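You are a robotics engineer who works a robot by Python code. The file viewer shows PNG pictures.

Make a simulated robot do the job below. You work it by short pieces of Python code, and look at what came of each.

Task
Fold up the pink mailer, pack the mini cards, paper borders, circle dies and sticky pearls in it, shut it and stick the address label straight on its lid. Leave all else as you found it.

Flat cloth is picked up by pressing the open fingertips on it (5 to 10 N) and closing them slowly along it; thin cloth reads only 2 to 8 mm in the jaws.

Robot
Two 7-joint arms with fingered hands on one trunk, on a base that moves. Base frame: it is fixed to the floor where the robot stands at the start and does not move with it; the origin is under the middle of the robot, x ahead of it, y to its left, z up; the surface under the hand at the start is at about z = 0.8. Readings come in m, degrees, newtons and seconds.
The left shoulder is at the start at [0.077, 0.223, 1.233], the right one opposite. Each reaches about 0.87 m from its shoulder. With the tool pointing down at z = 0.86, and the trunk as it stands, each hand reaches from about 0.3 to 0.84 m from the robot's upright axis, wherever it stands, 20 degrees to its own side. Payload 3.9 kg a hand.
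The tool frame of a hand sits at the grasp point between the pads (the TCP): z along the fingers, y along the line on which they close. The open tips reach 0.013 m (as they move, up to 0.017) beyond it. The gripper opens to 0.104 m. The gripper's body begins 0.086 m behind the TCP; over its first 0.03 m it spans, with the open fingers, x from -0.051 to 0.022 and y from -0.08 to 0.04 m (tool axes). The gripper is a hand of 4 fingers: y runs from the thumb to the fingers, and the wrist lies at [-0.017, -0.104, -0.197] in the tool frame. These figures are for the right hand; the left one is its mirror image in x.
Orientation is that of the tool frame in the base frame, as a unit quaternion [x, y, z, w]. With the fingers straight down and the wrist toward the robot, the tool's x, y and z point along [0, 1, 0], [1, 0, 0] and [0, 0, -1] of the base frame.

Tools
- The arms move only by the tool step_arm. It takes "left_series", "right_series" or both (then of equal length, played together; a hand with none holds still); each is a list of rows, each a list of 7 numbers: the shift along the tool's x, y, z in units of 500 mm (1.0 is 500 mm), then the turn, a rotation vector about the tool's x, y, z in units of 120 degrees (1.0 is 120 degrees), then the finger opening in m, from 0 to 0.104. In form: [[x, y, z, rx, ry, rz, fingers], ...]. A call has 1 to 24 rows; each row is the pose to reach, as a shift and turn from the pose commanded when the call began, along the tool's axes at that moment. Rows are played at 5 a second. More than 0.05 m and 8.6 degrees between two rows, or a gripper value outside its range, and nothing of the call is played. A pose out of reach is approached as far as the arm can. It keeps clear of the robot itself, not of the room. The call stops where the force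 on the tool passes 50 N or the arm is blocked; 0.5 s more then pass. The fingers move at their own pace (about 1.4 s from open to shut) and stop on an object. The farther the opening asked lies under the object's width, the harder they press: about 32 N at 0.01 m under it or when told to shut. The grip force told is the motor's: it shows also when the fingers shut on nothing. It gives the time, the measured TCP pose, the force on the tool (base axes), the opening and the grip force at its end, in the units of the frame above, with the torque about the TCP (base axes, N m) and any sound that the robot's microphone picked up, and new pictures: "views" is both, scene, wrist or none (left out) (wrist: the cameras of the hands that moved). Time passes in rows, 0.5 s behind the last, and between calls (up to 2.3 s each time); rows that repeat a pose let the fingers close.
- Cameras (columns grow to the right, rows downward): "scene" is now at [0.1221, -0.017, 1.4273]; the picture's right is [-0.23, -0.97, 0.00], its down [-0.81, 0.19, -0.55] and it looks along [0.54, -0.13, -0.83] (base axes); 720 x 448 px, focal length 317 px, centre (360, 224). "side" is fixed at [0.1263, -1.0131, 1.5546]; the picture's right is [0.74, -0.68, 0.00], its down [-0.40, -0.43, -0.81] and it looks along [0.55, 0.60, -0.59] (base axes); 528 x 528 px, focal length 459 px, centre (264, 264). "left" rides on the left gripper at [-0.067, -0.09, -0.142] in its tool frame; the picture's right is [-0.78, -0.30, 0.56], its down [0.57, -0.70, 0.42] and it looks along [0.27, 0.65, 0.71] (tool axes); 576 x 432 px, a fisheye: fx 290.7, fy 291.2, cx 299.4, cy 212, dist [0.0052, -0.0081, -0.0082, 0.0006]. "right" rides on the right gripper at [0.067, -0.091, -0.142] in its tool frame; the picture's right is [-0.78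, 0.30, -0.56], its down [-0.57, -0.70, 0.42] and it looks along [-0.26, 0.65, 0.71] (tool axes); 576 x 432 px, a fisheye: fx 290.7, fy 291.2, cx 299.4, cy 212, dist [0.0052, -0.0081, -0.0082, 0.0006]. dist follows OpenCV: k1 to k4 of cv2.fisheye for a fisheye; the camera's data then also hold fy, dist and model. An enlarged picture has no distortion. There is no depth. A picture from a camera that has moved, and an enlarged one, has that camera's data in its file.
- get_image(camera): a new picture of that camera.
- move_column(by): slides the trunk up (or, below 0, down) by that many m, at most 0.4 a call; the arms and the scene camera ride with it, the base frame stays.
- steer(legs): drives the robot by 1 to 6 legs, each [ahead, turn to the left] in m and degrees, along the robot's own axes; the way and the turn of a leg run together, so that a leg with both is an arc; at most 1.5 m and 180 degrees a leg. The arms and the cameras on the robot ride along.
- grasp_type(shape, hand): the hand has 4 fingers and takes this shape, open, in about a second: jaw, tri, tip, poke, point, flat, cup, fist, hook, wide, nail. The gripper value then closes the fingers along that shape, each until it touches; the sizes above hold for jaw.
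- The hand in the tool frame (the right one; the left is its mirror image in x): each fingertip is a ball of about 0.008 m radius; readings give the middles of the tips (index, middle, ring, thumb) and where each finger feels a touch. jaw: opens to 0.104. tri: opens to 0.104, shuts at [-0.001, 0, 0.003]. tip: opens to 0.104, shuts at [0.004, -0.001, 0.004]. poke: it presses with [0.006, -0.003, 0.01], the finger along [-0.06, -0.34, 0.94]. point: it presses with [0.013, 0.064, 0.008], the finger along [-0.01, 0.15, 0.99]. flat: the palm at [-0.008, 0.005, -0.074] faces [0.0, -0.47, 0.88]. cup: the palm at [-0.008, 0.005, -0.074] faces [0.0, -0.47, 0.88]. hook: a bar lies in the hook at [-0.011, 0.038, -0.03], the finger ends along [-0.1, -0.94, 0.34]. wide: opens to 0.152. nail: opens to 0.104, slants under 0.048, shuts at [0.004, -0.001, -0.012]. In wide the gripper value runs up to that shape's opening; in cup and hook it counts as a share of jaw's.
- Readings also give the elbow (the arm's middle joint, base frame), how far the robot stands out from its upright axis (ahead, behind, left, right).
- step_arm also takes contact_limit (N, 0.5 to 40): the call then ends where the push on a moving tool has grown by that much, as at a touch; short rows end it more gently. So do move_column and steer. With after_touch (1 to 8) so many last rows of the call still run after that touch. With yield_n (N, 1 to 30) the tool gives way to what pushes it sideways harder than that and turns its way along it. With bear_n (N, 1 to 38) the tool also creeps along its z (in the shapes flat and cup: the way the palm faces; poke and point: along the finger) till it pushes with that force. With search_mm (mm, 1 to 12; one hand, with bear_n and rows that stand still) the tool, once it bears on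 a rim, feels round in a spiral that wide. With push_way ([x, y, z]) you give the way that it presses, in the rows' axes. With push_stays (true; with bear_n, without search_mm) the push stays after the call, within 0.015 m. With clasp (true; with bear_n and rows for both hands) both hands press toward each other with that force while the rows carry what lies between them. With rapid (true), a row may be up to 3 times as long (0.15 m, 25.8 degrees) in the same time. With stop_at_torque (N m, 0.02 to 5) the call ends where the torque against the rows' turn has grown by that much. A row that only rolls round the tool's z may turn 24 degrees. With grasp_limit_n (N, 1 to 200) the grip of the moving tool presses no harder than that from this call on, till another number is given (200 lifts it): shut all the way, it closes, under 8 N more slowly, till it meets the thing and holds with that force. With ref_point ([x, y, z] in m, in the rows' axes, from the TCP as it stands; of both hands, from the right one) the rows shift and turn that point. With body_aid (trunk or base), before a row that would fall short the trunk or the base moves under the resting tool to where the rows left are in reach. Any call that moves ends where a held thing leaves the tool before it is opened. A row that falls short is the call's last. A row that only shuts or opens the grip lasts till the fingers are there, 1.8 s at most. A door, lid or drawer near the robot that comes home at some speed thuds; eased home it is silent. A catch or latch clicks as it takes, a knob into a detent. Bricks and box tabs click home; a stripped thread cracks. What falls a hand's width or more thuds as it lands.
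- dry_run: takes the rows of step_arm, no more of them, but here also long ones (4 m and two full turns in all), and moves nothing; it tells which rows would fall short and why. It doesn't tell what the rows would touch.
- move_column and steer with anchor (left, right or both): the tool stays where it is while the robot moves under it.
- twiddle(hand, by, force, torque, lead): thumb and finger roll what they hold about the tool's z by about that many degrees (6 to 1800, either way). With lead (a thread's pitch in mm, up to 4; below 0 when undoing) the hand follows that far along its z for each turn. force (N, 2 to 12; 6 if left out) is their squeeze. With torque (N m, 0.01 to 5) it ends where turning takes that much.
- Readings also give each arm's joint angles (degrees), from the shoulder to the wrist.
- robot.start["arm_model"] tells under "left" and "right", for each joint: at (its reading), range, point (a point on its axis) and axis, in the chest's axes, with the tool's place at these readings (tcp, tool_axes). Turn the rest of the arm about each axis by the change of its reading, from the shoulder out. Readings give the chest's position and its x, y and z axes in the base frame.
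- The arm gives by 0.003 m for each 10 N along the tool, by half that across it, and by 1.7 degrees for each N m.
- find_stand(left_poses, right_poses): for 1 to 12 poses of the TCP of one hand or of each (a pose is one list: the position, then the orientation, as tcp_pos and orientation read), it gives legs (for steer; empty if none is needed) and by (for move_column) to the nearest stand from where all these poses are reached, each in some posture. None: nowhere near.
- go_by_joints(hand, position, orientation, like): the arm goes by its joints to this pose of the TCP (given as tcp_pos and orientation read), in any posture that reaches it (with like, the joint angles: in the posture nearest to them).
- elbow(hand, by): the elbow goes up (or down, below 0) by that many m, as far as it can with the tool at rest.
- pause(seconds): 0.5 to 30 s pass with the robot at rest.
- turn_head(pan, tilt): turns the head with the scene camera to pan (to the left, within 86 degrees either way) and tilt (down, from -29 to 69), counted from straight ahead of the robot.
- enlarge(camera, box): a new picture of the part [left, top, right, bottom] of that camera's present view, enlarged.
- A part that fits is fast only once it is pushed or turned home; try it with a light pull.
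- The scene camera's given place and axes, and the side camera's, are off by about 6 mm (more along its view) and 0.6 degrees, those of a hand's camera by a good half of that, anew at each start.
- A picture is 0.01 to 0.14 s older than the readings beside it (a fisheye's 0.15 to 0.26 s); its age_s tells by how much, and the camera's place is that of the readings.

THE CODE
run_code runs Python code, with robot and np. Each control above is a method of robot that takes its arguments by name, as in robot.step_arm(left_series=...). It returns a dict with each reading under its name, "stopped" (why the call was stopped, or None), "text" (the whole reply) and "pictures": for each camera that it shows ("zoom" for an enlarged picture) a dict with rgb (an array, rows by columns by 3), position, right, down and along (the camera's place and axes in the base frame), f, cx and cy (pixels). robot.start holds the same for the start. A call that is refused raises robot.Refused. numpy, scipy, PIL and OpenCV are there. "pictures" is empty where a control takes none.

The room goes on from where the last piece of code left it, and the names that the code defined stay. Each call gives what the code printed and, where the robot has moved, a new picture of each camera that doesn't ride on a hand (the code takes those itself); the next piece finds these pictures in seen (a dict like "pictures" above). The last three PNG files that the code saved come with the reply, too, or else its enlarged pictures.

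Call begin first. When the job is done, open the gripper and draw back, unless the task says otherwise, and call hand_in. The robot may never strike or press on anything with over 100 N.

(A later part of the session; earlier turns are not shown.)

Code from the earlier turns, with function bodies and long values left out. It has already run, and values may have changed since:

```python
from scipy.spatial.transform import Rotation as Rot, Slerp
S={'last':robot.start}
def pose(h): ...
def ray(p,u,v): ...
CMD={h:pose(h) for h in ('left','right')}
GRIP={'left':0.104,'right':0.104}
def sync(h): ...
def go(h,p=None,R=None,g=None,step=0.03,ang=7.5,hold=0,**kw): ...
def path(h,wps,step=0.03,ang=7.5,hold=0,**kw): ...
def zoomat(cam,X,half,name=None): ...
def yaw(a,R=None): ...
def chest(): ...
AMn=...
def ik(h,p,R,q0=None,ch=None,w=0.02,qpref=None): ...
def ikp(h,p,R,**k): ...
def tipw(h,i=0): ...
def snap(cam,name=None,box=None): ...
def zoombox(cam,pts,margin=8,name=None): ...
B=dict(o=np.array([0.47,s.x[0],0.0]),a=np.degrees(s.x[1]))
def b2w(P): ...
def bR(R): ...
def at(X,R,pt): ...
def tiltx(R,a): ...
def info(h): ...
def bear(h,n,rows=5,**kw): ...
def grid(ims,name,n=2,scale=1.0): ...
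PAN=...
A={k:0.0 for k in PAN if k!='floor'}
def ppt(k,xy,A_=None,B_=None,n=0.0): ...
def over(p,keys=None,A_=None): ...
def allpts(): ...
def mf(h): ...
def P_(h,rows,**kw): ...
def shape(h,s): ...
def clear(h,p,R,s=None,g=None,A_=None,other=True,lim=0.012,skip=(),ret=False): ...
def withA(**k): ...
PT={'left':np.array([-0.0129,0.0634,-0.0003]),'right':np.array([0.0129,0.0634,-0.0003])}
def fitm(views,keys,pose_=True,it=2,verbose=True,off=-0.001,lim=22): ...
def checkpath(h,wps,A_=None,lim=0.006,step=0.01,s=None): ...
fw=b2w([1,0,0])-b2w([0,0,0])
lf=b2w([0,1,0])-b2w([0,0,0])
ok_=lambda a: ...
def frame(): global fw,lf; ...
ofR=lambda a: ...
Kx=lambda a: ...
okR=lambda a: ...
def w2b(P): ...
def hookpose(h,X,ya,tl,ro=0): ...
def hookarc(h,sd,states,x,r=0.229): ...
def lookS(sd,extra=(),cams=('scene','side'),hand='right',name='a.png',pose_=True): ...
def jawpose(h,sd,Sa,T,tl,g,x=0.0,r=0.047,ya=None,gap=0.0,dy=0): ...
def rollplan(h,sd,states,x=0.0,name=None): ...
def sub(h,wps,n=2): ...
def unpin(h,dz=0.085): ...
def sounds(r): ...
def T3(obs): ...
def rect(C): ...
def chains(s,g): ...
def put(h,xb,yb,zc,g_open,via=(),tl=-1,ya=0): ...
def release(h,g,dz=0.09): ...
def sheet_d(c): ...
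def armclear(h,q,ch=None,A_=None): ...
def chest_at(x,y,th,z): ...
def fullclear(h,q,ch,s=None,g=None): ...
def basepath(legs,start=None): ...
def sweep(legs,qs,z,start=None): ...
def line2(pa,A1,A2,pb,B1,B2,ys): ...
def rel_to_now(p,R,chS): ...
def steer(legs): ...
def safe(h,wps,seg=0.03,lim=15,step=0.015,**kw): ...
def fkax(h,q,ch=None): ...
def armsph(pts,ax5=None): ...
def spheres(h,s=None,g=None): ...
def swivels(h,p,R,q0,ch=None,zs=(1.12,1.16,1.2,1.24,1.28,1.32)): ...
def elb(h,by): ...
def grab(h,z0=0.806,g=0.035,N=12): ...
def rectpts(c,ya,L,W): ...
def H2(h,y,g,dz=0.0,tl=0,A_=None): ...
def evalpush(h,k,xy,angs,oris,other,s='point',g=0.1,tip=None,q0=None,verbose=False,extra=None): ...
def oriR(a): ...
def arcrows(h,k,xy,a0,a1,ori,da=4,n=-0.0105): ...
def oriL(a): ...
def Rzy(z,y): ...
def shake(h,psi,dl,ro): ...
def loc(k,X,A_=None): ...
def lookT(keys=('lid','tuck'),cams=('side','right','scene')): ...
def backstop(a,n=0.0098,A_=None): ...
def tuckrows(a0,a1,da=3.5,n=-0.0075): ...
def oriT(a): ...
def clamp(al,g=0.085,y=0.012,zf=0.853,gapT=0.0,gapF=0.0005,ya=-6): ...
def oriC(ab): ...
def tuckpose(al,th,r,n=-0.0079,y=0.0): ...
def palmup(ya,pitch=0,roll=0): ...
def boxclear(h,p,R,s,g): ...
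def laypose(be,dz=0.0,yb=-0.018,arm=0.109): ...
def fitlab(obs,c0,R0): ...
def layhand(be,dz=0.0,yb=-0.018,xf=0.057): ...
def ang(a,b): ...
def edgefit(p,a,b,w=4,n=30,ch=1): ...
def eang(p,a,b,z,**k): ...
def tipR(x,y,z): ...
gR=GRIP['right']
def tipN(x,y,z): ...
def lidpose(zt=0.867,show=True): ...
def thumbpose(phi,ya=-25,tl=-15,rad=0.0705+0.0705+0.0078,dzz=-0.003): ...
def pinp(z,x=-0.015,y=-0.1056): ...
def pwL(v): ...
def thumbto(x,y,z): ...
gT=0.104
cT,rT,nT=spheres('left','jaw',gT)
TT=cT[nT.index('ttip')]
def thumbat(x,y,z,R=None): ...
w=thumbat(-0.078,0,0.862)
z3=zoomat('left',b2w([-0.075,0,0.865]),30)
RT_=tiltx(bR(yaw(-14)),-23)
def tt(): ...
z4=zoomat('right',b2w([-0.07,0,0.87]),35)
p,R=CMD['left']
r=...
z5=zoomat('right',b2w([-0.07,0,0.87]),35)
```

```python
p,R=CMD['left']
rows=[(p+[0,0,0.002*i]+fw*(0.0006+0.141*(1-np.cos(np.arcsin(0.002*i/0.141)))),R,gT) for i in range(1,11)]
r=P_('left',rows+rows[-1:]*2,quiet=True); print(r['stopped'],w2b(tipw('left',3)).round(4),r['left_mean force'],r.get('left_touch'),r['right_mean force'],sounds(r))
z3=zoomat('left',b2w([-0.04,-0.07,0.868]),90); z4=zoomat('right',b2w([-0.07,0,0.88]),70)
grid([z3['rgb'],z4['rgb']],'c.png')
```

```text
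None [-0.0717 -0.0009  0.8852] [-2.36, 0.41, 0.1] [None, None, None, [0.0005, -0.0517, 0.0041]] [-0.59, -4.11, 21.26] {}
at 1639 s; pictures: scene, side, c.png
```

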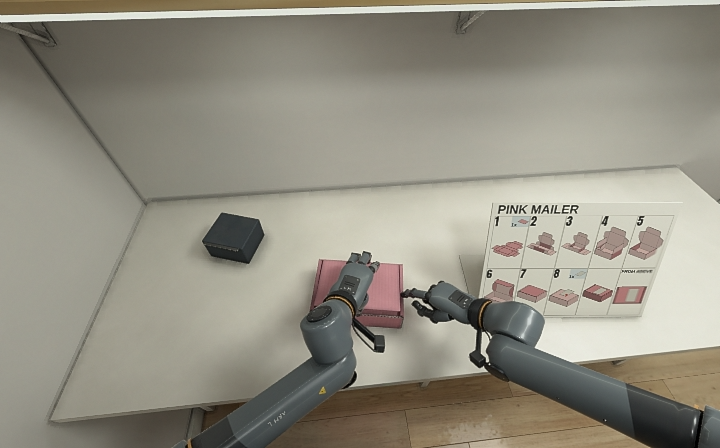

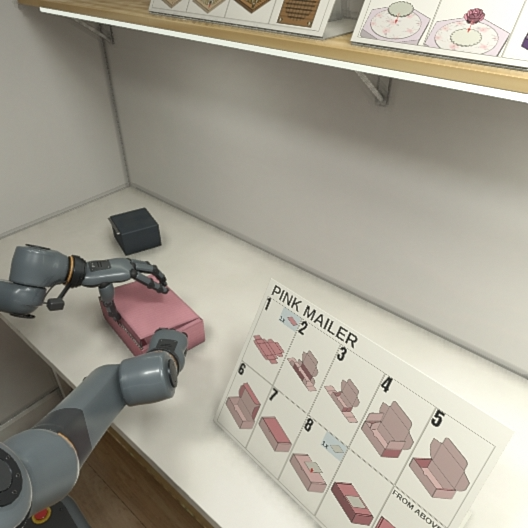

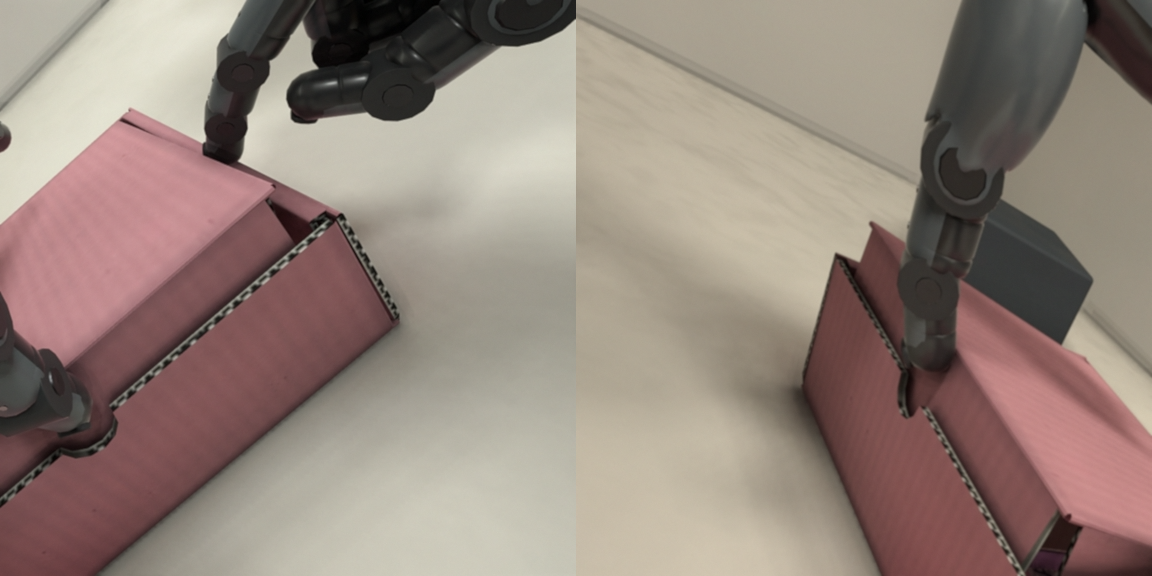

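```python
p,R=CMD['left']; H=b2w([0.0735,0,0.8655])
def arcL(p,R,d,shr=0.0):
    Q=Rot.from_rotvec(lf*np.radians(d)); tip=p+R.apply(TT); v=tip-H; v2=Q.apply(v); rad=v2-lf*(v2@lf); v2=v2-rad/np.linalg.norm(rad)*shr
    R2=Q*R; return (at(H+v2,R2,TT),R2,gT)
rows=[arcL(p,R,d,min(0.0012,0.0003*d)) for d in np.arange(1,14.1,1.0)]
r=P_('left',rows+rows[-1:]*2,quiet=True,contact_limit=6); print(r['stopped'],w2b(tipw('left',3)).round(4),r.get('left_mean force'),r.get('left_touch'),r.get('right_mean force'),sounds(r))
z3=zoomat('left',b2w([-0.04,-0.07,0.868]),90); z4=zoomat('right',b2w([-0.06,-0.04,0.89]),100)
grid([z3['rgb'],z4['rgb']],'c.png')
```

```text
None [-0.0614 -0.001   0.9195] [-1.64, 0.39, 0.33] [None, None, None, [0.0011, -0.0508, 0.0038]] [0.08, -3.3, 21.63] {}
at 1645 s; pictures: scene, side, c.png
```

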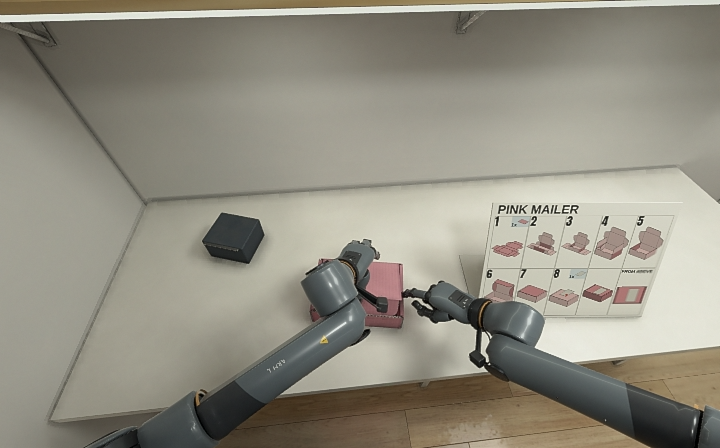

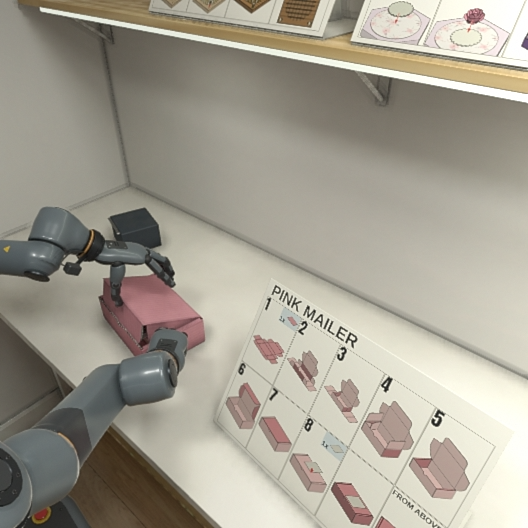

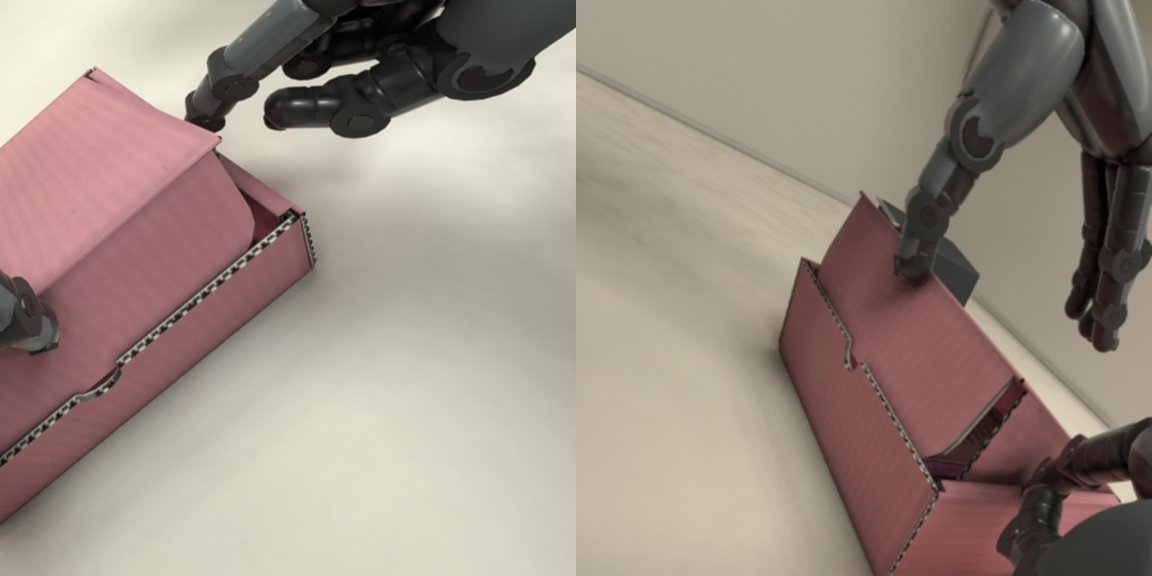

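```python
o,d=ray(z4,975-576,435); X=o+d*0.2
z5=zoomat('right',X,26)
im=z5['rgb'].astype(float); im2=(255*np.clip(im/110,0,1)**0.8).astype(np.uint8)
z6=zoomat('side',b2w([-0.05,-0.097,0.885]),14); im3=(255*np.clip(z6['rgb']/130,0,1)**0.8).astype(np.uint8)
grid([im2,im3],'c.png')
```

```text
at 1648 s; pictures: c.png
```

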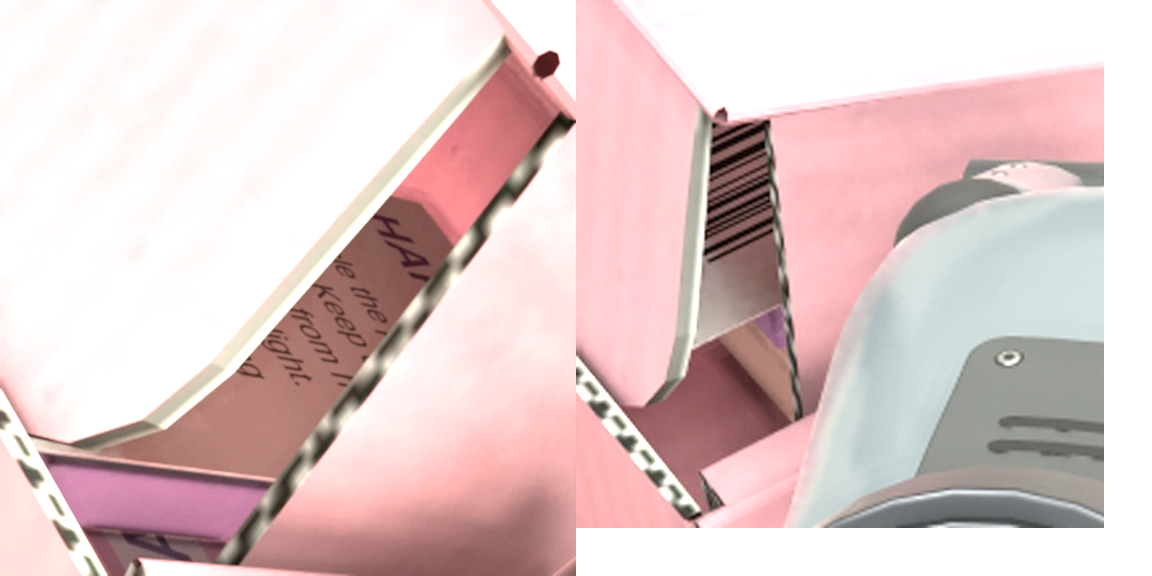

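```python
p,R=CMD['left']
def arcL(p,R,d,shr=0.0,k=1.0):
    Q=Rot.from_rotvec(lf*np.radians(d)); tip=p+R.apply(TT); v=tip-H; v2=Q.apply(v); rad=v2-lf*(v2@lf); v2=v2-rad/np.linalg.norm(rad)*shr
    R2=Rot.from_rotvec(lf*np.radians(d*k))*R; return (at(H+v2,R2,TT),R2,gT)
rows=[arcL(p,R,d,min(0.002,0.0002*d),0.7) for d in np.arange(1.5,27.1,1.5)]
r=P_('left',rows+rows[-1:]*2,quiet=True,contact_limit=6); print(r['stopped'],w2b(tipw('left',3)).round(4),r.get('left_mean force'),r.get('left_touch'),r.get('right_mean force'),sounds(r),r['left_joint angles'])
z3=zoomat('left',b2w([-0.02,-0.05,0.89]),120); z4=zoomat('right',b2w([-0.03,-0.02,0.90]),130)
grid([z3['rgb'],z4['rgb']],'c.png')
```

```text
None [-0.0229  0.0013  0.9763] [0.23, 0.27, -0.29] None [-0.27, -3.84, 22.01] {} [25.8, 12.7, -42.6, 95.1, 16.5, -76.6, 38.9]
at 1655 s; pictures: scene, side, c.png
```

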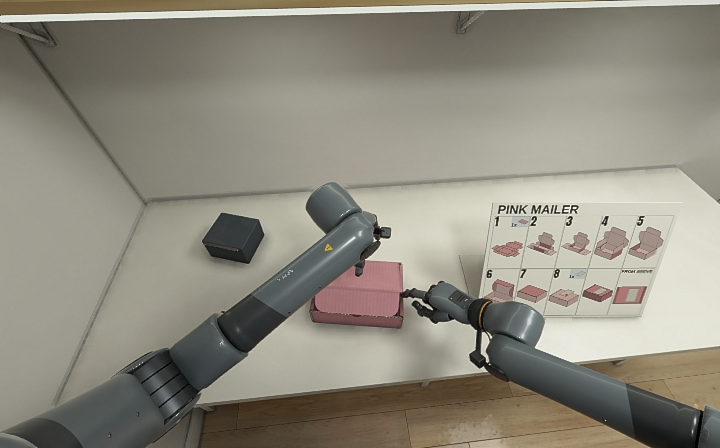

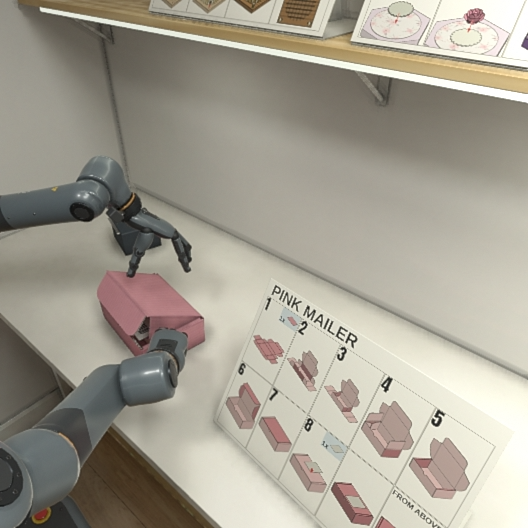

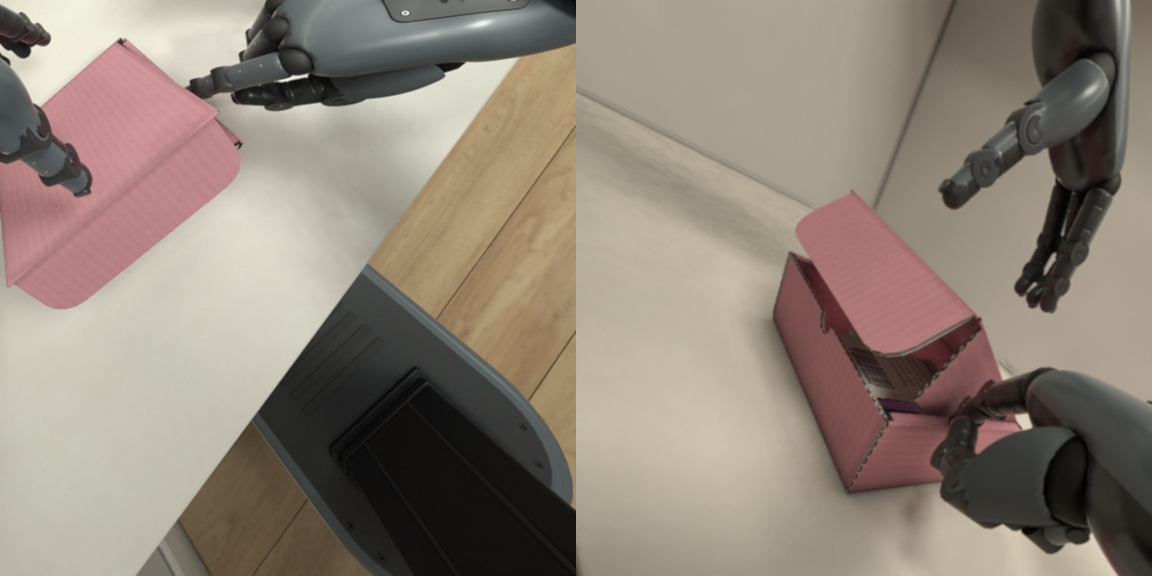

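```python
p,R=CMD['left']
r=path('left',[(p+[0,0.02,0.04],R,0.06),(np.array([0.43,-0.05,1.0]),tiltx(yaw(-25),-10),0.06)],step=0.02,ang=5,quiet=True,hold=1)
r=shape('left','point'); sync('left')
A.update(K=91,lid=56,tuck=72,F=88,dz=-1,dL=95,dR=95)
vs=[zoombox(c,allpts(),22) for c in ('scene','side')]
fitm(vs,['lid','tuck'],it=3); fitm(vs,['lid','tuck'],it=2); frame()
grid([over(v,['lid','tuck','F','rL','rR','dR','dL']) for v in vs],'a.png')
print(w2b(ppt('tuck',(0.334,0))).round(4))
```

```text
left point 0.0 [[-0.0123, 0.0662, -0.0019], [0.011, -0.008, -0.0506], [0.0295, -0.0094, -0.059], [-0.02, 0.0328, -0.0269]]
fit med 0.52 mm o [ 0.4766 -0.2642] a -3.6 {'lid': 60.5, 'tuck': 79.1}
fit med 0.52 mm o [ 0.4766 -0.2642] a -3.6 {'lid': 60.5, 'tuck': 79.1}
[-0.0889  0.      0.8883]
at 1662 s; pictures: scene, side, a.png
```

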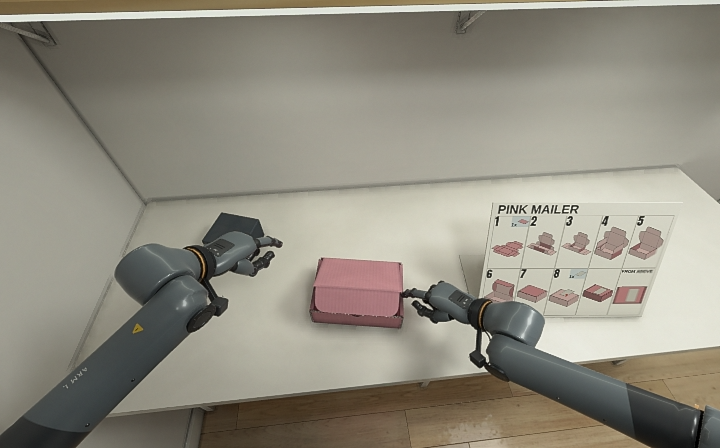

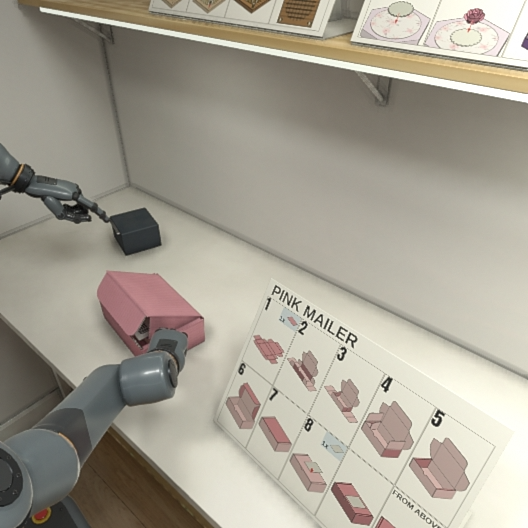

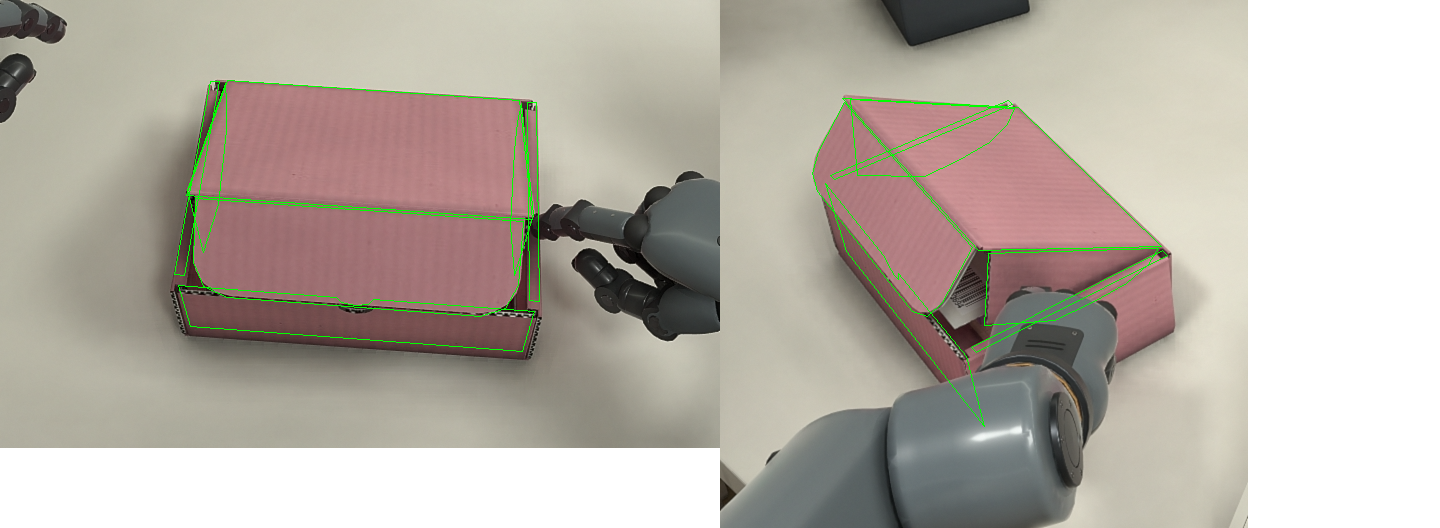

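```python
gL=GRIP['left']
def hookp(al,d,x,y,ori=(95,25,0)):
    R=shake('left',*ori); X=ppt('lid',(x,y),withA(lid=al),n=d); return (at(X,R,PT['left']),R,gL)
for ori in [(95,25,0),(100,15,-15),(100,25,-20),(90,15,-30)]:
    print(ori); q=S['last']['left_joint angles']
    for al,d,x in [(60.5,0.04,0.269),(45,0.02,0.268),(0,0.016,0.268),(-45,0.016,0.268)]:
        w=hookp(al,d,x,0.081,ori); A_=withA(lid=al); q,e,_,pts=ik('left',w[0],w[1],q0=q)
        print('  ',al,q.round(),'%.3f'%e,pts[3].round(2),clear('left',w[0],w[1],A_=A_,lim=0.012),{k:v for k,v in fullclear('left',q,chest()).items() if k in('disp','lwall','table') and v[0]<70})
```

```text
(95, 25, 0)
   60.5 [-15.  33. -20. 102. 100. -39. -12.] 0.000 [-0.03  0.11  1.11] {'tuck': (3.2, 'i1'), 'dL': (1.4, 'i2')} {'table': (59, 'r1')}
   45 [-14.  31. -17. 109.  90. -42.   1.] 0.000 [-0.02  0.1   1.11] {'lid': (3.8, 'i2'), 'tuck': (-1.1, 'i2'), 'dL': (-4.0, 'i2')} {}
   0 [  1.  31. -16. 104.  86. -45.  13.] 0.000 [0.06 0.1  1.1 ] {'lid': (4.0, 'i2'), 'tuck': (-4.6, 'i2'), 'dL': (-0.1, 'i2')} {}
   -45 [ 19.  22. -15.  76.  90. -49.   2.] 0.000 [0.15 0.06 1.11] {'lid': (7.6, 'itip'), 'tuck': (-3.8, 'i2'), 'dL': (1.9, 'i2')} {}
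(100, 15, -15)
   60.5 [-12.  35. -20. 102. 100. -44.   7.] 0.000 [-0.01  0.12  1.11] {'tuck': (6.5, 'i2'), 'dL': (-0.4, 'i2')} {'table': (61, 'r1')}
   45 [-12.  32. -16. 108.  92. -49.  18.] 0.000 [-0.01  0.11  1.11] {'lid': (5.1, 'i2'), 'tuck': (2.3, 'i2'), 'dL': (-6.8, 'i2')} {}
   0 [  3.  31. -15. 102.  89. -52.  28.] 0.000 [0.07 0.1  1.11] {'lid': (2.6, 'i2'), 'tuck': (-1.9, 'i2'), 'dL': (-3.6, 'i2')} {}
   -45 [ 22.  23. -14.  73.  92. -56.  17.] 0.000 [0.17 0.06 1.12] {'lid': (6.7, 'i2'), 'tuck': (-2.8, 'i2'), 'dL': (-0.4, 'i2')} {}
(100, 25, -20)
   60.5 [-11.  43. -29. 113.  78. -34.  31.] 0.000 [-0.01  0.15  1.14] {'tuck': (4.1, 'i1'), 'dL': (0.1, 'i2')} {}
   45 [ -7.  48. -30. 118.  76. -35.  42.] 0.000 [0.02 0.17 1.15] {'lid': (2.7, 'i1'), 'tuck': (-0.1, 'i2'), 'dL': (-5.3, 'i2')} {}
   0 [  7.  43. -27. 110.  76. -44.  48.] 0.000 [0.09 0.15 1.14] {'lid': (2.7, 'i2'), 'tuck': (-4.4, 'i2'), 'dL': (-0.9, 'i2')} {}
   -45 [ 23.  31. -26.  83.  81. -49.  35.] 0.000 [0.17 0.09 1.14] {'lid': (7.4, 'itip'), 'tuck': (-4.4, 'i2'), 'dL': (2.0, 'i2')} {}
(90, 15, -30)
   60.5 [-16.  41. -31. 115.  70. -28.  53.] 0.000 [-0.03  0.14  1.13] {'tuck': (4.6, 'i1'), 'dL': (2.5, 'i2')} {}
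   45 [-11.  47. -32. 121.  65. -28.  67.] 0.000 [-0.    0.16  1.15] {'lid': (7.4, 'i2'), 'tuck': (1.3, 'i2'), 'dL': (-4.3, 'i2')} {}
   0 [  4.  43. -29. 114.  67. -37.  73.] 0.000 [0.07 0.15 1.14] {'lid': (5.5, 'i2'), 'tuck': (-0.8, 'i2'), 'dL': (-2.9, 'i2')} {}
   -45 [ 20.  32. -29.  90.  76. -41.  60.] 0.000 [0.15 0.1  1.13] {'lid': (7.4, 'itip'), 'tuck': (-0.3, 'i2'), 'dL': (-1.9, 'i2')} {}
at 1662 s; pictures: none, as the robot has not moved
```

```python
import inspect
print({k:(v[0],v[1],v[2],np.round(v[3],4).tolist()) for k,v in PAN.items() if k in('lid','tuck','dL','dR','K','F')})
vs=[zoombox(c,allpts(),22) for c in ('scene','side')]
grid([v['rgb'] for v in vs]+[snap('left')['rgb'],snap('right')['rgb']],'a.png')
```

```text
{'F': ('floor', (-0.0715, 0), (0, 1), [[-0.0715, -0.105], [-0.0715, 0.105], [-0.1365, 0.105], [-0.1365, 0.011], [-0.129, 0.008], [-0.126, 0.0], [-0.129, -0.008], [-0.1365, -0.011], [-0.1365, -0.105]]), 'K': ('floor', (0.0715, 0), (0, -1), [[0.0715, -0.105], [0.1365, -0.105], [0.1365, 0.105], [0.0715, 0.105]]), 'lid': ('K', (0.1365, 0), (0, -1), [[0.1365, -0.097], [0.2755, -0.097], [0.2755, 0.097], [0.1365, 0.097]]), 'tuck': ('lid', (0.2755, 0), (0, -1), [[0.2755, -0.092], [0.2755, 0.092], [0.314, 0.092], [0.328, 0.086], [0.334, 0.072], [0.334, -0.072], [0.328, -0.086], [0.314, -0.092]]), 'dL': ('lid', (0, 0.097), (1, 0), [[0.139, 0.097], [0.141, 0.11], [0.152, 0.125], [0.173, 0.14], [0.197, 0.153], [0.249, 0.153], [0.269, 0.097]]), 'dR': ('lid', (0, -0.097), (-1, 0), [[0.139, -0.097], [0.141, -0.11], [0.152, -0.125], [0.173, -0.14], [0.197, -0.153], [0.249, -0.153], [0.269, -0.097]])}
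at 1662 s; pictures: a.png
```

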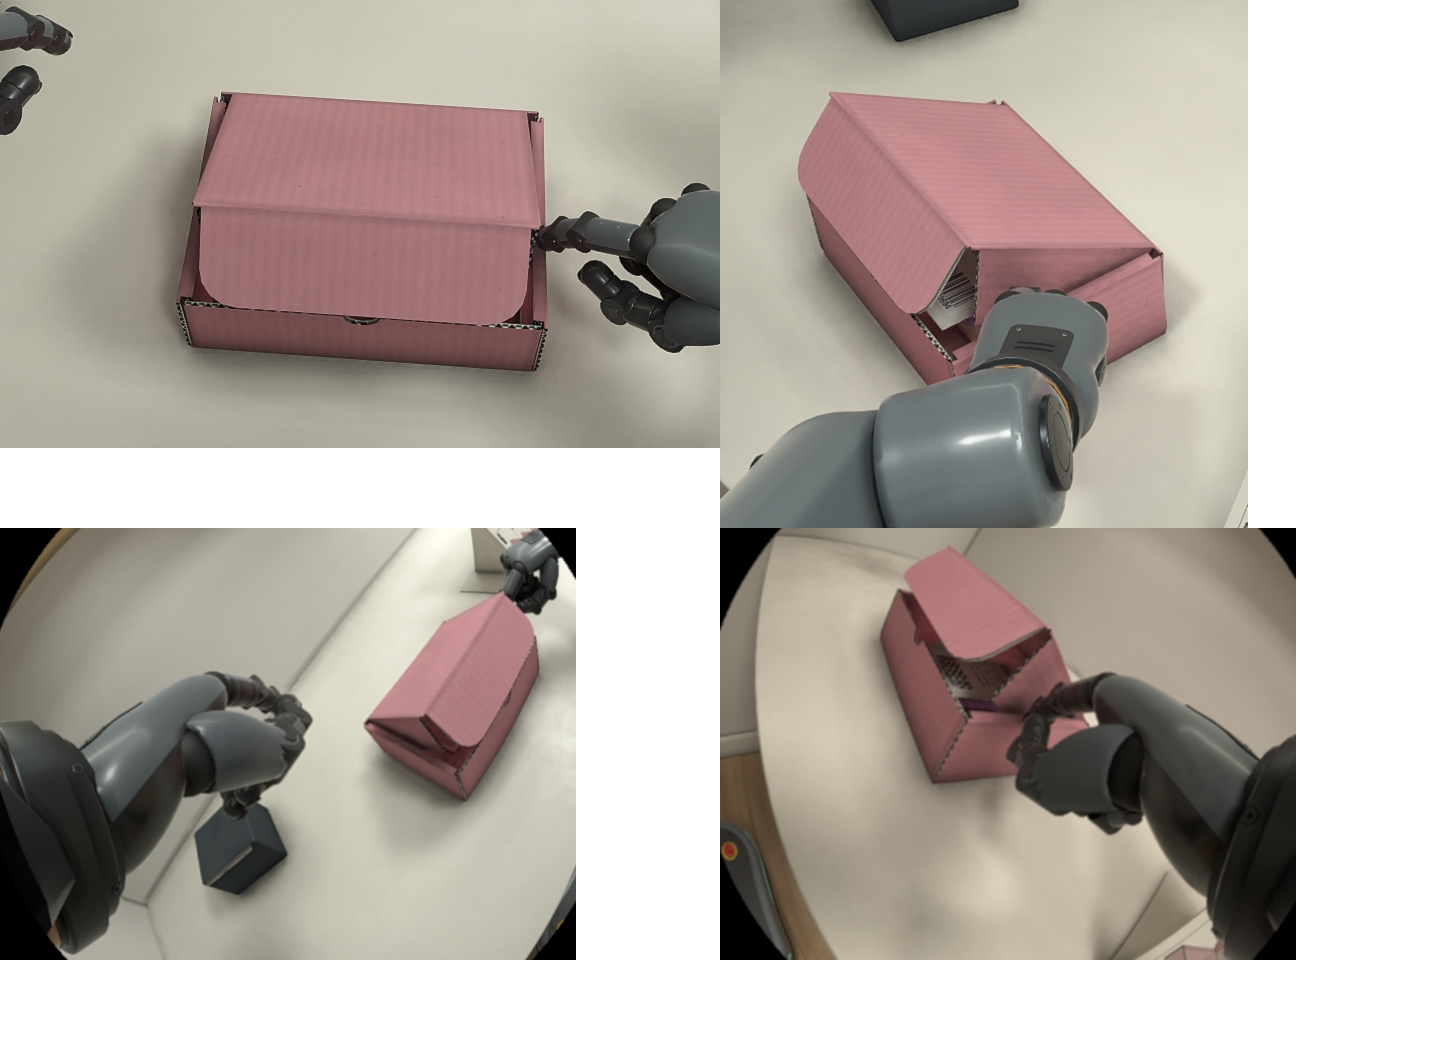

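```python
frame()
ori=(90,15,-30)
for al,d,x,y in [(60.5,0.04,0.269,0.13),(60.5,0.04,0.269,0.105),(60.5,0.04,0.269,0.081),(50,0.03,0.269,0.081),(45,0.02,0.268,0.081),(20,0.018,0.268,0.081),(0,0.018,0.268,0.081),(-20,0.018,0.268,0.081),(-45,0.018,0.268,0.081)]:
    p,R,g=hookp(al,d,x,y,ori)
    print(al,d,y,np.round(p,3),clear('left',p,R,'point',g,A_=withA(lid=al),lim=0.01))
    q=ikp('left',p,R,q0=S['last']['left_joint angles'])
    D=fullclear('left',q,chest()); print('    ',{k:v for k,v in D.items() if v[0]<70})
print(gL,gR,chest())
```

```text
60.5 0.04 0.13 [ 0.358 -0.132  0.915] {}
left q [-18.  42. -21. 113.  83. -35.  42.] err 0.000 0.0 margin 31 elbow [-0.041  0.144  1.14 ] wrist [0.271 0.054 1.002]
     {'lid': (28, 'itip'), 'box': (24, 'itip')}
60.5 0.04 0.105 [ 0.357 -0.157  0.915] {'dL': (6.8, 'itip')}
left q [-18.  40. -25. 115.  76. -33.  47.] err 0.000 0.0 margin 29 elbow [-0.039  0.137  1.134] wrist [0.269 0.029 1.002]
     {'lid': (7, 'itip'), 'box': (16, 'itip')}
60.5 0.04 0.081 [ 0.355 -0.181  0.915] {'tuck': (4.6, 'i1'), 'dL': (2.5, 'i2')}
left q [-16.  41. -31. 115.  70. -28.  53.] err 0.000 0.0 margin 29 elbow [-0.03   0.139  1.134] wrist [0.268 0.005 1.002]
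     {'lid': (2, 'i2'), 'box': (20, 'i2')}
50 0.03 0.081 [ 0.369 -0.182  0.947] {'tuck': (2.4, 'i2'), 'dL': (-0.3, 'i2')}
left q [-15.  42. -28. 119.  66. -31.  60.] err 0.000 0.0 margin 25 elbow [-0.027  0.142  1.135] wrist [0.281 0.004 1.034]
     {'lid': (-7, 'i2'), 'box': (48, 'r1')}
45 0.02 0.081 [ 0.382 -0.183  0.964] {'lid': (7.4, 'i2'), 'tuck': (1.3, 'i2'), 'dL': (-4.3, 'i2')}
left q [-13.  43. -28. 120.  65. -33.  64.] err 0.000 0.0 margin 24 elbow [-0.016  0.146  1.136] wrist [0.295 0.003 1.051]
     {'lid': (5, 'itip'), 'box': (58, 'r1')}
20 0.018 0.081 [ 0.427 -0.185  1.003] {'lid': (6.4, 'i2'), 'tuck': (-0.1, 'i2'), 'dL': (-3.3, 'i2')}
left q [ -7.  40. -25. 120.  64. -40.  69.] err 0.000 0.0 margin 24 elbow [0.017 0.138 1.126] wrist [0.339 0.    1.09 ]
     {'lid': (33, 'r1')}
0 0.018 0.081 [ 0.47  -0.188  1.018] {'lid': (7.5, 'i2'), 'tuck': (-0.5, 'i2'), 'dL': (-2.3, 'i2')}
left q [  1.  38. -25. 114.  65. -42.  70.] err 0.000 0.0 margin 30 elbow [0.057 0.13  1.123] wrist [ 0.383 -0.002  1.105]
     {'lid': (62, 'r1')}
-20 0.018 0.081 [ 0.516 -0.191  1.017] {'lid': (8.8, 'i2'), 'tuck': (-0.5, 'i2'), 'dL': (-1.5, 'i2')}
left q [  9.  34. -24. 105.  67. -45.  67.] err 0.000 0.0 margin 39 elbow [0.096 0.11  1.117] wrist [ 0.429 -0.005  1.104]
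     {}
-45 0.018 0.081 [ 0.569 -0.194  0.994] {'lid': (9.4, 'itip'), 'tuck': (0.0, 'i2'), 'dL': (-1.2, 'i2')}
left q [ 18.  29. -25.  90.  73. -44.  59.] err 0.000 0.0 margin 52 elbow [0.144 0.086 1.122] wrist [ 0.481 -0.009  1.081]
     {}
0.0 0.0 (array([-0.0424, -0.2623,  1.3574]), array([[ 0.9999, -0.0121, -0.0022],
       [ 0.0121,  0.9999, -0.0001],
       [ 0.0023,  0.0001,  1.    ]]))
at 1662 s; pictures: none, as the robot has not moved
```

```python
p,R,g=hookp(60.5,0.04,0.269,0.135,ori)
w=[(p+0.04*lf+np.array([0,0,0.03]),R,g),(p,R,g)]
print(checkpath('left',w,lim=0.015))
ok=safe('left',w,seg=0.06,step=0.02)
info('left')
vs=[zoombox(c,allpts(),22) for c in ('scene','side')]
zl=zoomat('left',ppt('lid',(0.269,0.1),n=0.04),90)
grid([over(v) for v in vs]+[over(zl)],'a.png')
```

```text
{}
[ 0.423 -0.057  0.993] [-13.  44. -18. 129.  33. -52.  18.] [-0.01  0.15  1.14] {}
[ 0.416 -0.06   0.987] [-14.  43. -16. 128.  39. -52.  21.] [-0.01  0.15  1.14] {}
[ 0.408 -0.064  0.981] [-15.  41. -13. 127.  46. -52.  24.] [-0.02  0.15  1.14] {}
[ 0.4   -0.067  0.976] [-16.  40. -11. 126.  53. -53.  27.] [-0.03  0.14  1.14] {}
[ 0.391 -0.071  0.968] [-18.  38.  -9. 124.  59. -53.  30.] [-0.03  0.13  1.13] {}
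[ 0.383 -0.075  0.962] [-19.  36.  -8. 122.  65. -53.  32.] [-0.04  0.13  1.13] {}
[ 0.375 -0.08   0.956] [-21.  34.  -6. 120.  71. -53.  34.] [-0.05  0.12  1.12] {}
[ 0.367 -0.084  0.95 ] [-22.  32.  -5. 117.  77. -53.  36.] [-0.06  0.11  1.12] {}
[ 0.359 -0.102  0.936] [-23.  29.  -7. 115.  78. -52.  38.] [-0.06  0.09  1.12] {'lid': (56, 'itip')}
[ 0.359 -0.127  0.915] [-22.  26. -11. 113.  75. -49.  37.] [-0.06  0.08  1.11] {'lid': (31, 'itip')}
left tcp [ 0.3587 -0.1272  0.915 ] F [0.4, -0.1, -0.2] mean None open 0.0 touch None
   tips w [[0.4203, -0.1251, 0.896], [0.3516, -0.0714, 0.9238], [0.3403, -0.0608, 0.9095], [0.3952, -0.1048, 0.9238]] q [-22.2, 26.4, -10.8, 112.8, 74.8, -49.2, 37.3]
at 1673 s; pictures: scene, side, a.png
```

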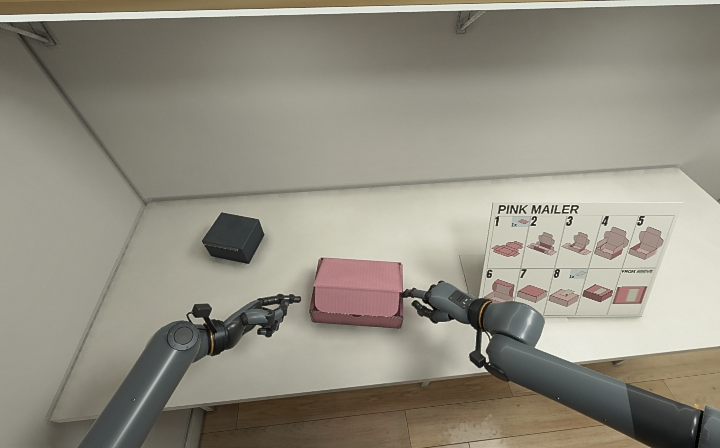

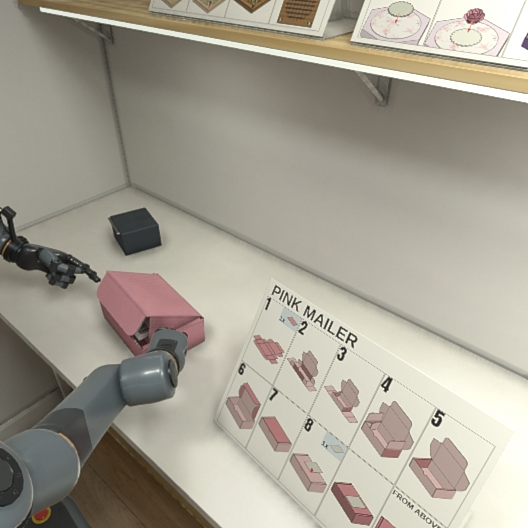

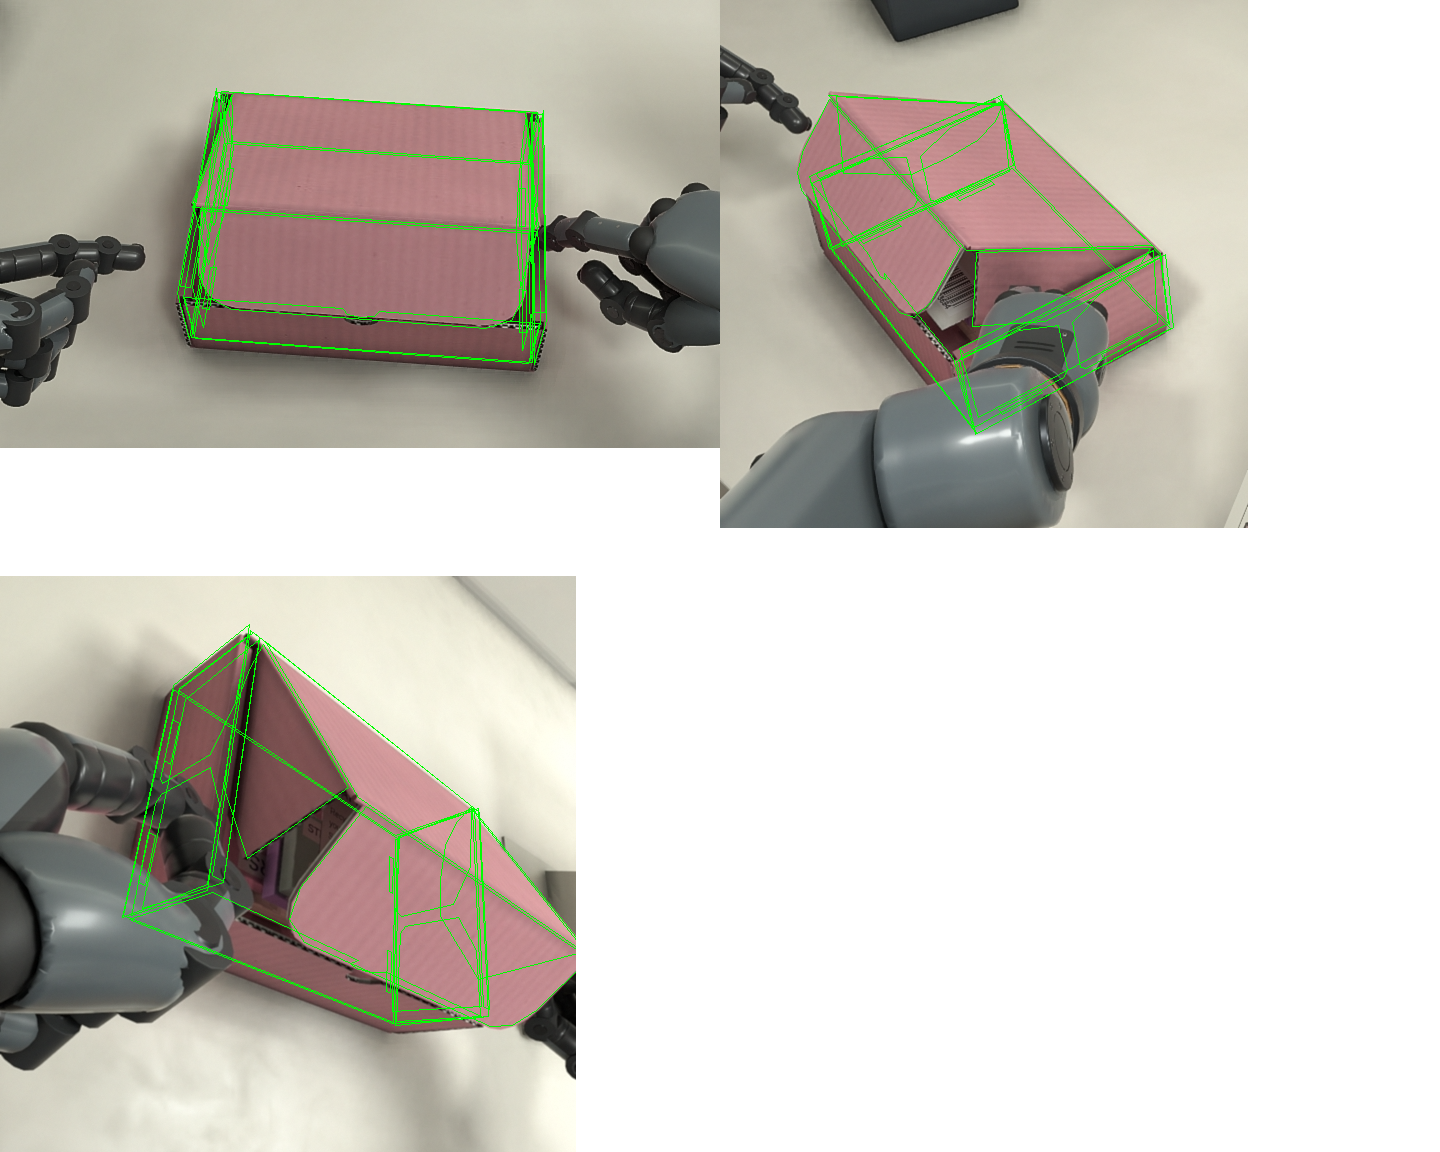

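```python
r=path('left',[hookp(60.5,0.04,0.269,0.105,ori),hookp(60.5,0.04,0.269,0.080,ori)],step=0.005,contact_limit=2.5)
info('left')
if not r['stopped']:
    r=path('left',[hookp(55,0.034,0.269,0.080,ori),hookp(45,0.024,0.268,0.080,ori),hookp(35,0.022,0.268,0.080,ori)],step=0.006,contact_limit=6)
    info('left')
vs=[zoombox(c,allpts(),60) for c in ('scene','side')]
grid([v['rgb'] for v in vs]+[snap('left')['rgb'],snap('right')['rgb']],'a.png')
```

```text
t 1675.6 stopped: None
  left p [0.3557, -0.1808, 0.9159] q [0.418, 0.675, -0.535, 0.288] F [-0.2, 0.3, -0.1] open 0.0 grip 0.1
left tcp [ 0.3557 -0.1808  0.9159] F [-0.2, 0.3, -0.1] mean None open 0.0 touch None
   tips w [[0.4173, -0.1786, 0.8969], [0.3485, -0.125, 0.9247], [0.3372, -0.1145, 0.9105], [0.3922, -0.1583, 0.9247]] q [-22.4, 22.2, -17.5, 114.9, 64.3, -45.9, 43.3]
t 1679.2 stopped: None
  left p [0.3963, -0.1828, 0.981] q [0.417, 0.676, -0.536, 0.286] F [0.7, 0.9, -1.5] open 0.0 grip 0.1
left tcp [ 0.3963 -0.1828  0.981 ] F [0.7, 0.9, -1.5] mean None open 0.0 touch [[-0.0182, 0.0544, -0.0143], None, None, None]
   tips w [[0.4581, -0.181, 0.9607], [0.3892, -0.1271, 0.9899], [0.3778, -0.1165, 0.9757], [0.4328, -0.1604, 0.9897]] q [-16.8, 22.7, -15.8, 120.7, 59.1, -52.2, 55.5]
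at 1679 s; pictures: scene, side, a.png
```

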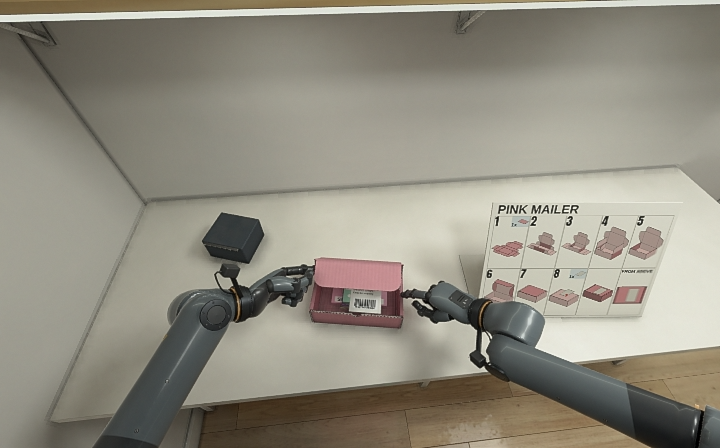

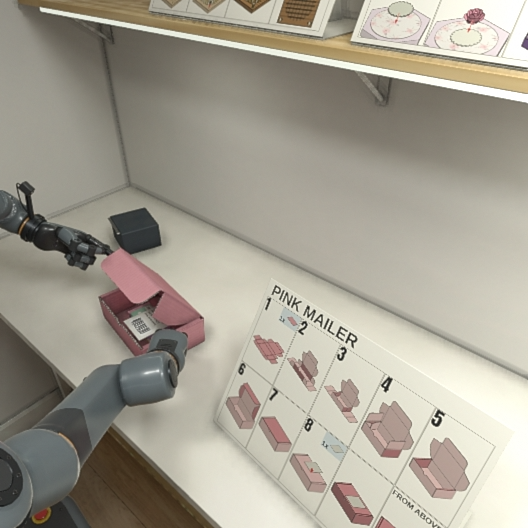

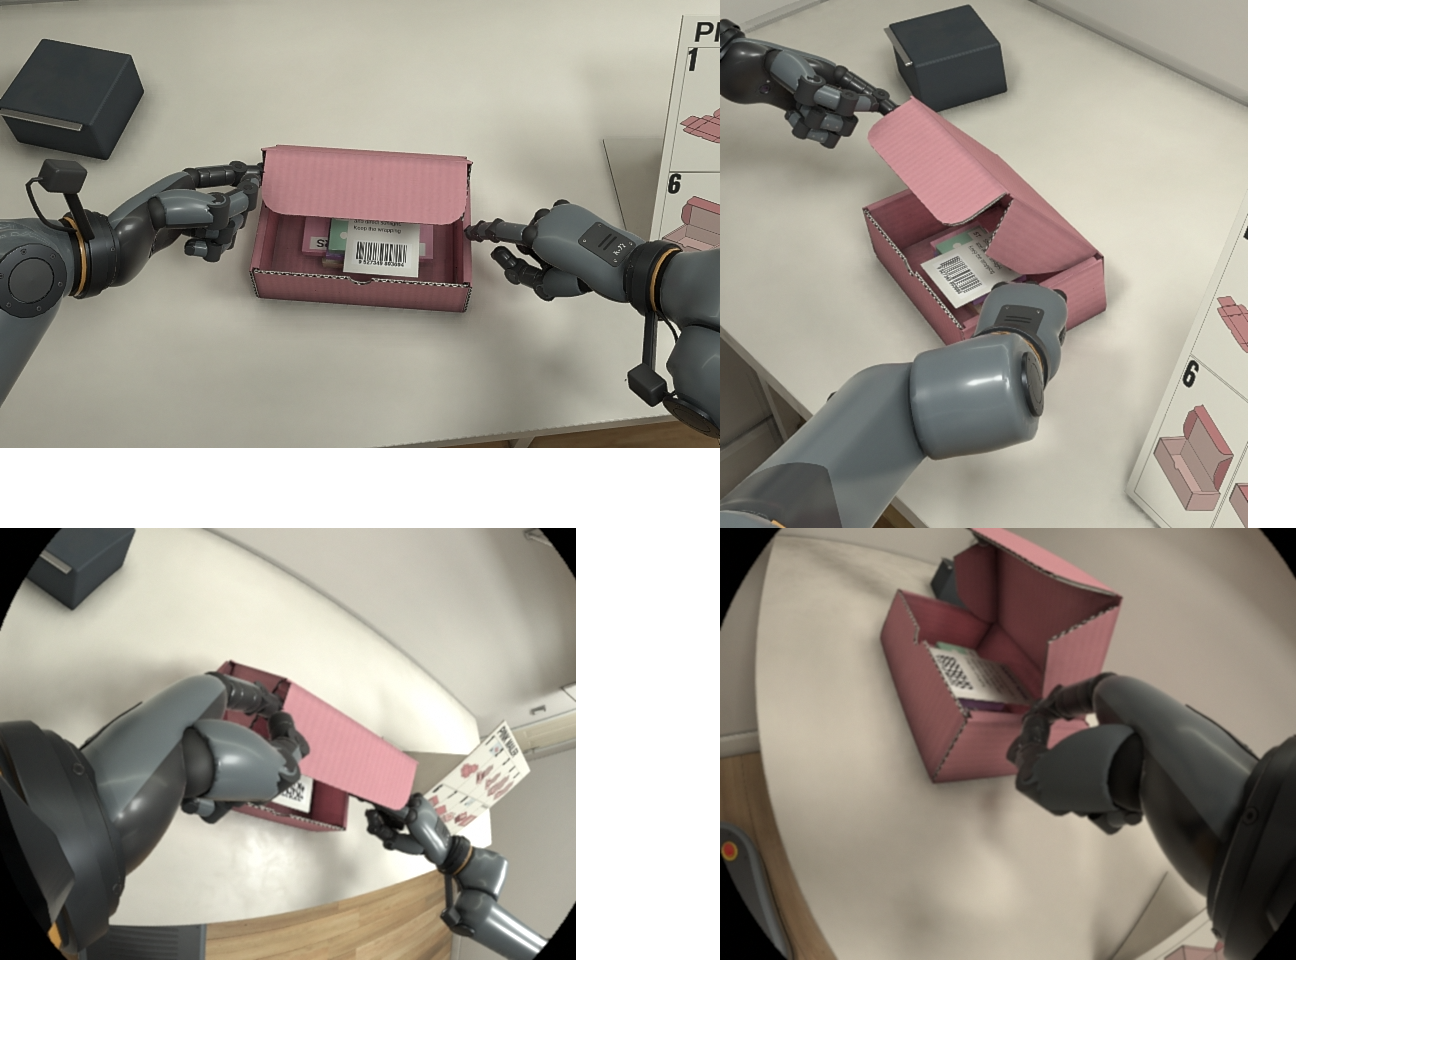

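```python
print(AMn['left']['rng'])
r=path('left',[hookp(a,0.022,0.268,0.080,ori) for a in (25,15,5,-5,-15)],step=0.008,contact_limit=6)
info('left'); print(r.get('sound'))
vs=[zoombox(c,allpts(),70) for c in ('scene','side')]
grid([v['rgb'] for v in vs]+[snap('left')['rgb'],snap('right')['rgb']],'a.png')
```

```text
[[ -66.  170.]
 [ -23.  147.]
 [-147.  147.]
 [   2.  144.]
 [-164.  164.]
 [-115.  115.]
 [-172.  172.]]
t 1684.5 stopped: None
  left p [0.5014, -0.1905, 1.0208] q [0.416, 0.676, -0.536, 0.287] F [-0.2, 0.8, -1.5] open 0.0 grip 0.1
left tcp [ 0.5014 -0.1905  1.0208] F [-0.2, 0.8, -1.5] mean None open 0.0 touch [[-0.02, 0.0606, -0.0148], None, None, None]
   tips w [[0.5623, -0.1889, 1.0009], [0.4941, -0.1348, 1.0296], [0.4827, -0.1242, 1.0154], [0.5379, -0.1679, 1.0295]] q [2.7, 21.0, -14.5, 108.2, 59.7, -56.5, 62.0]
None
at 1684 s; pictures: scene, side, a.png
```

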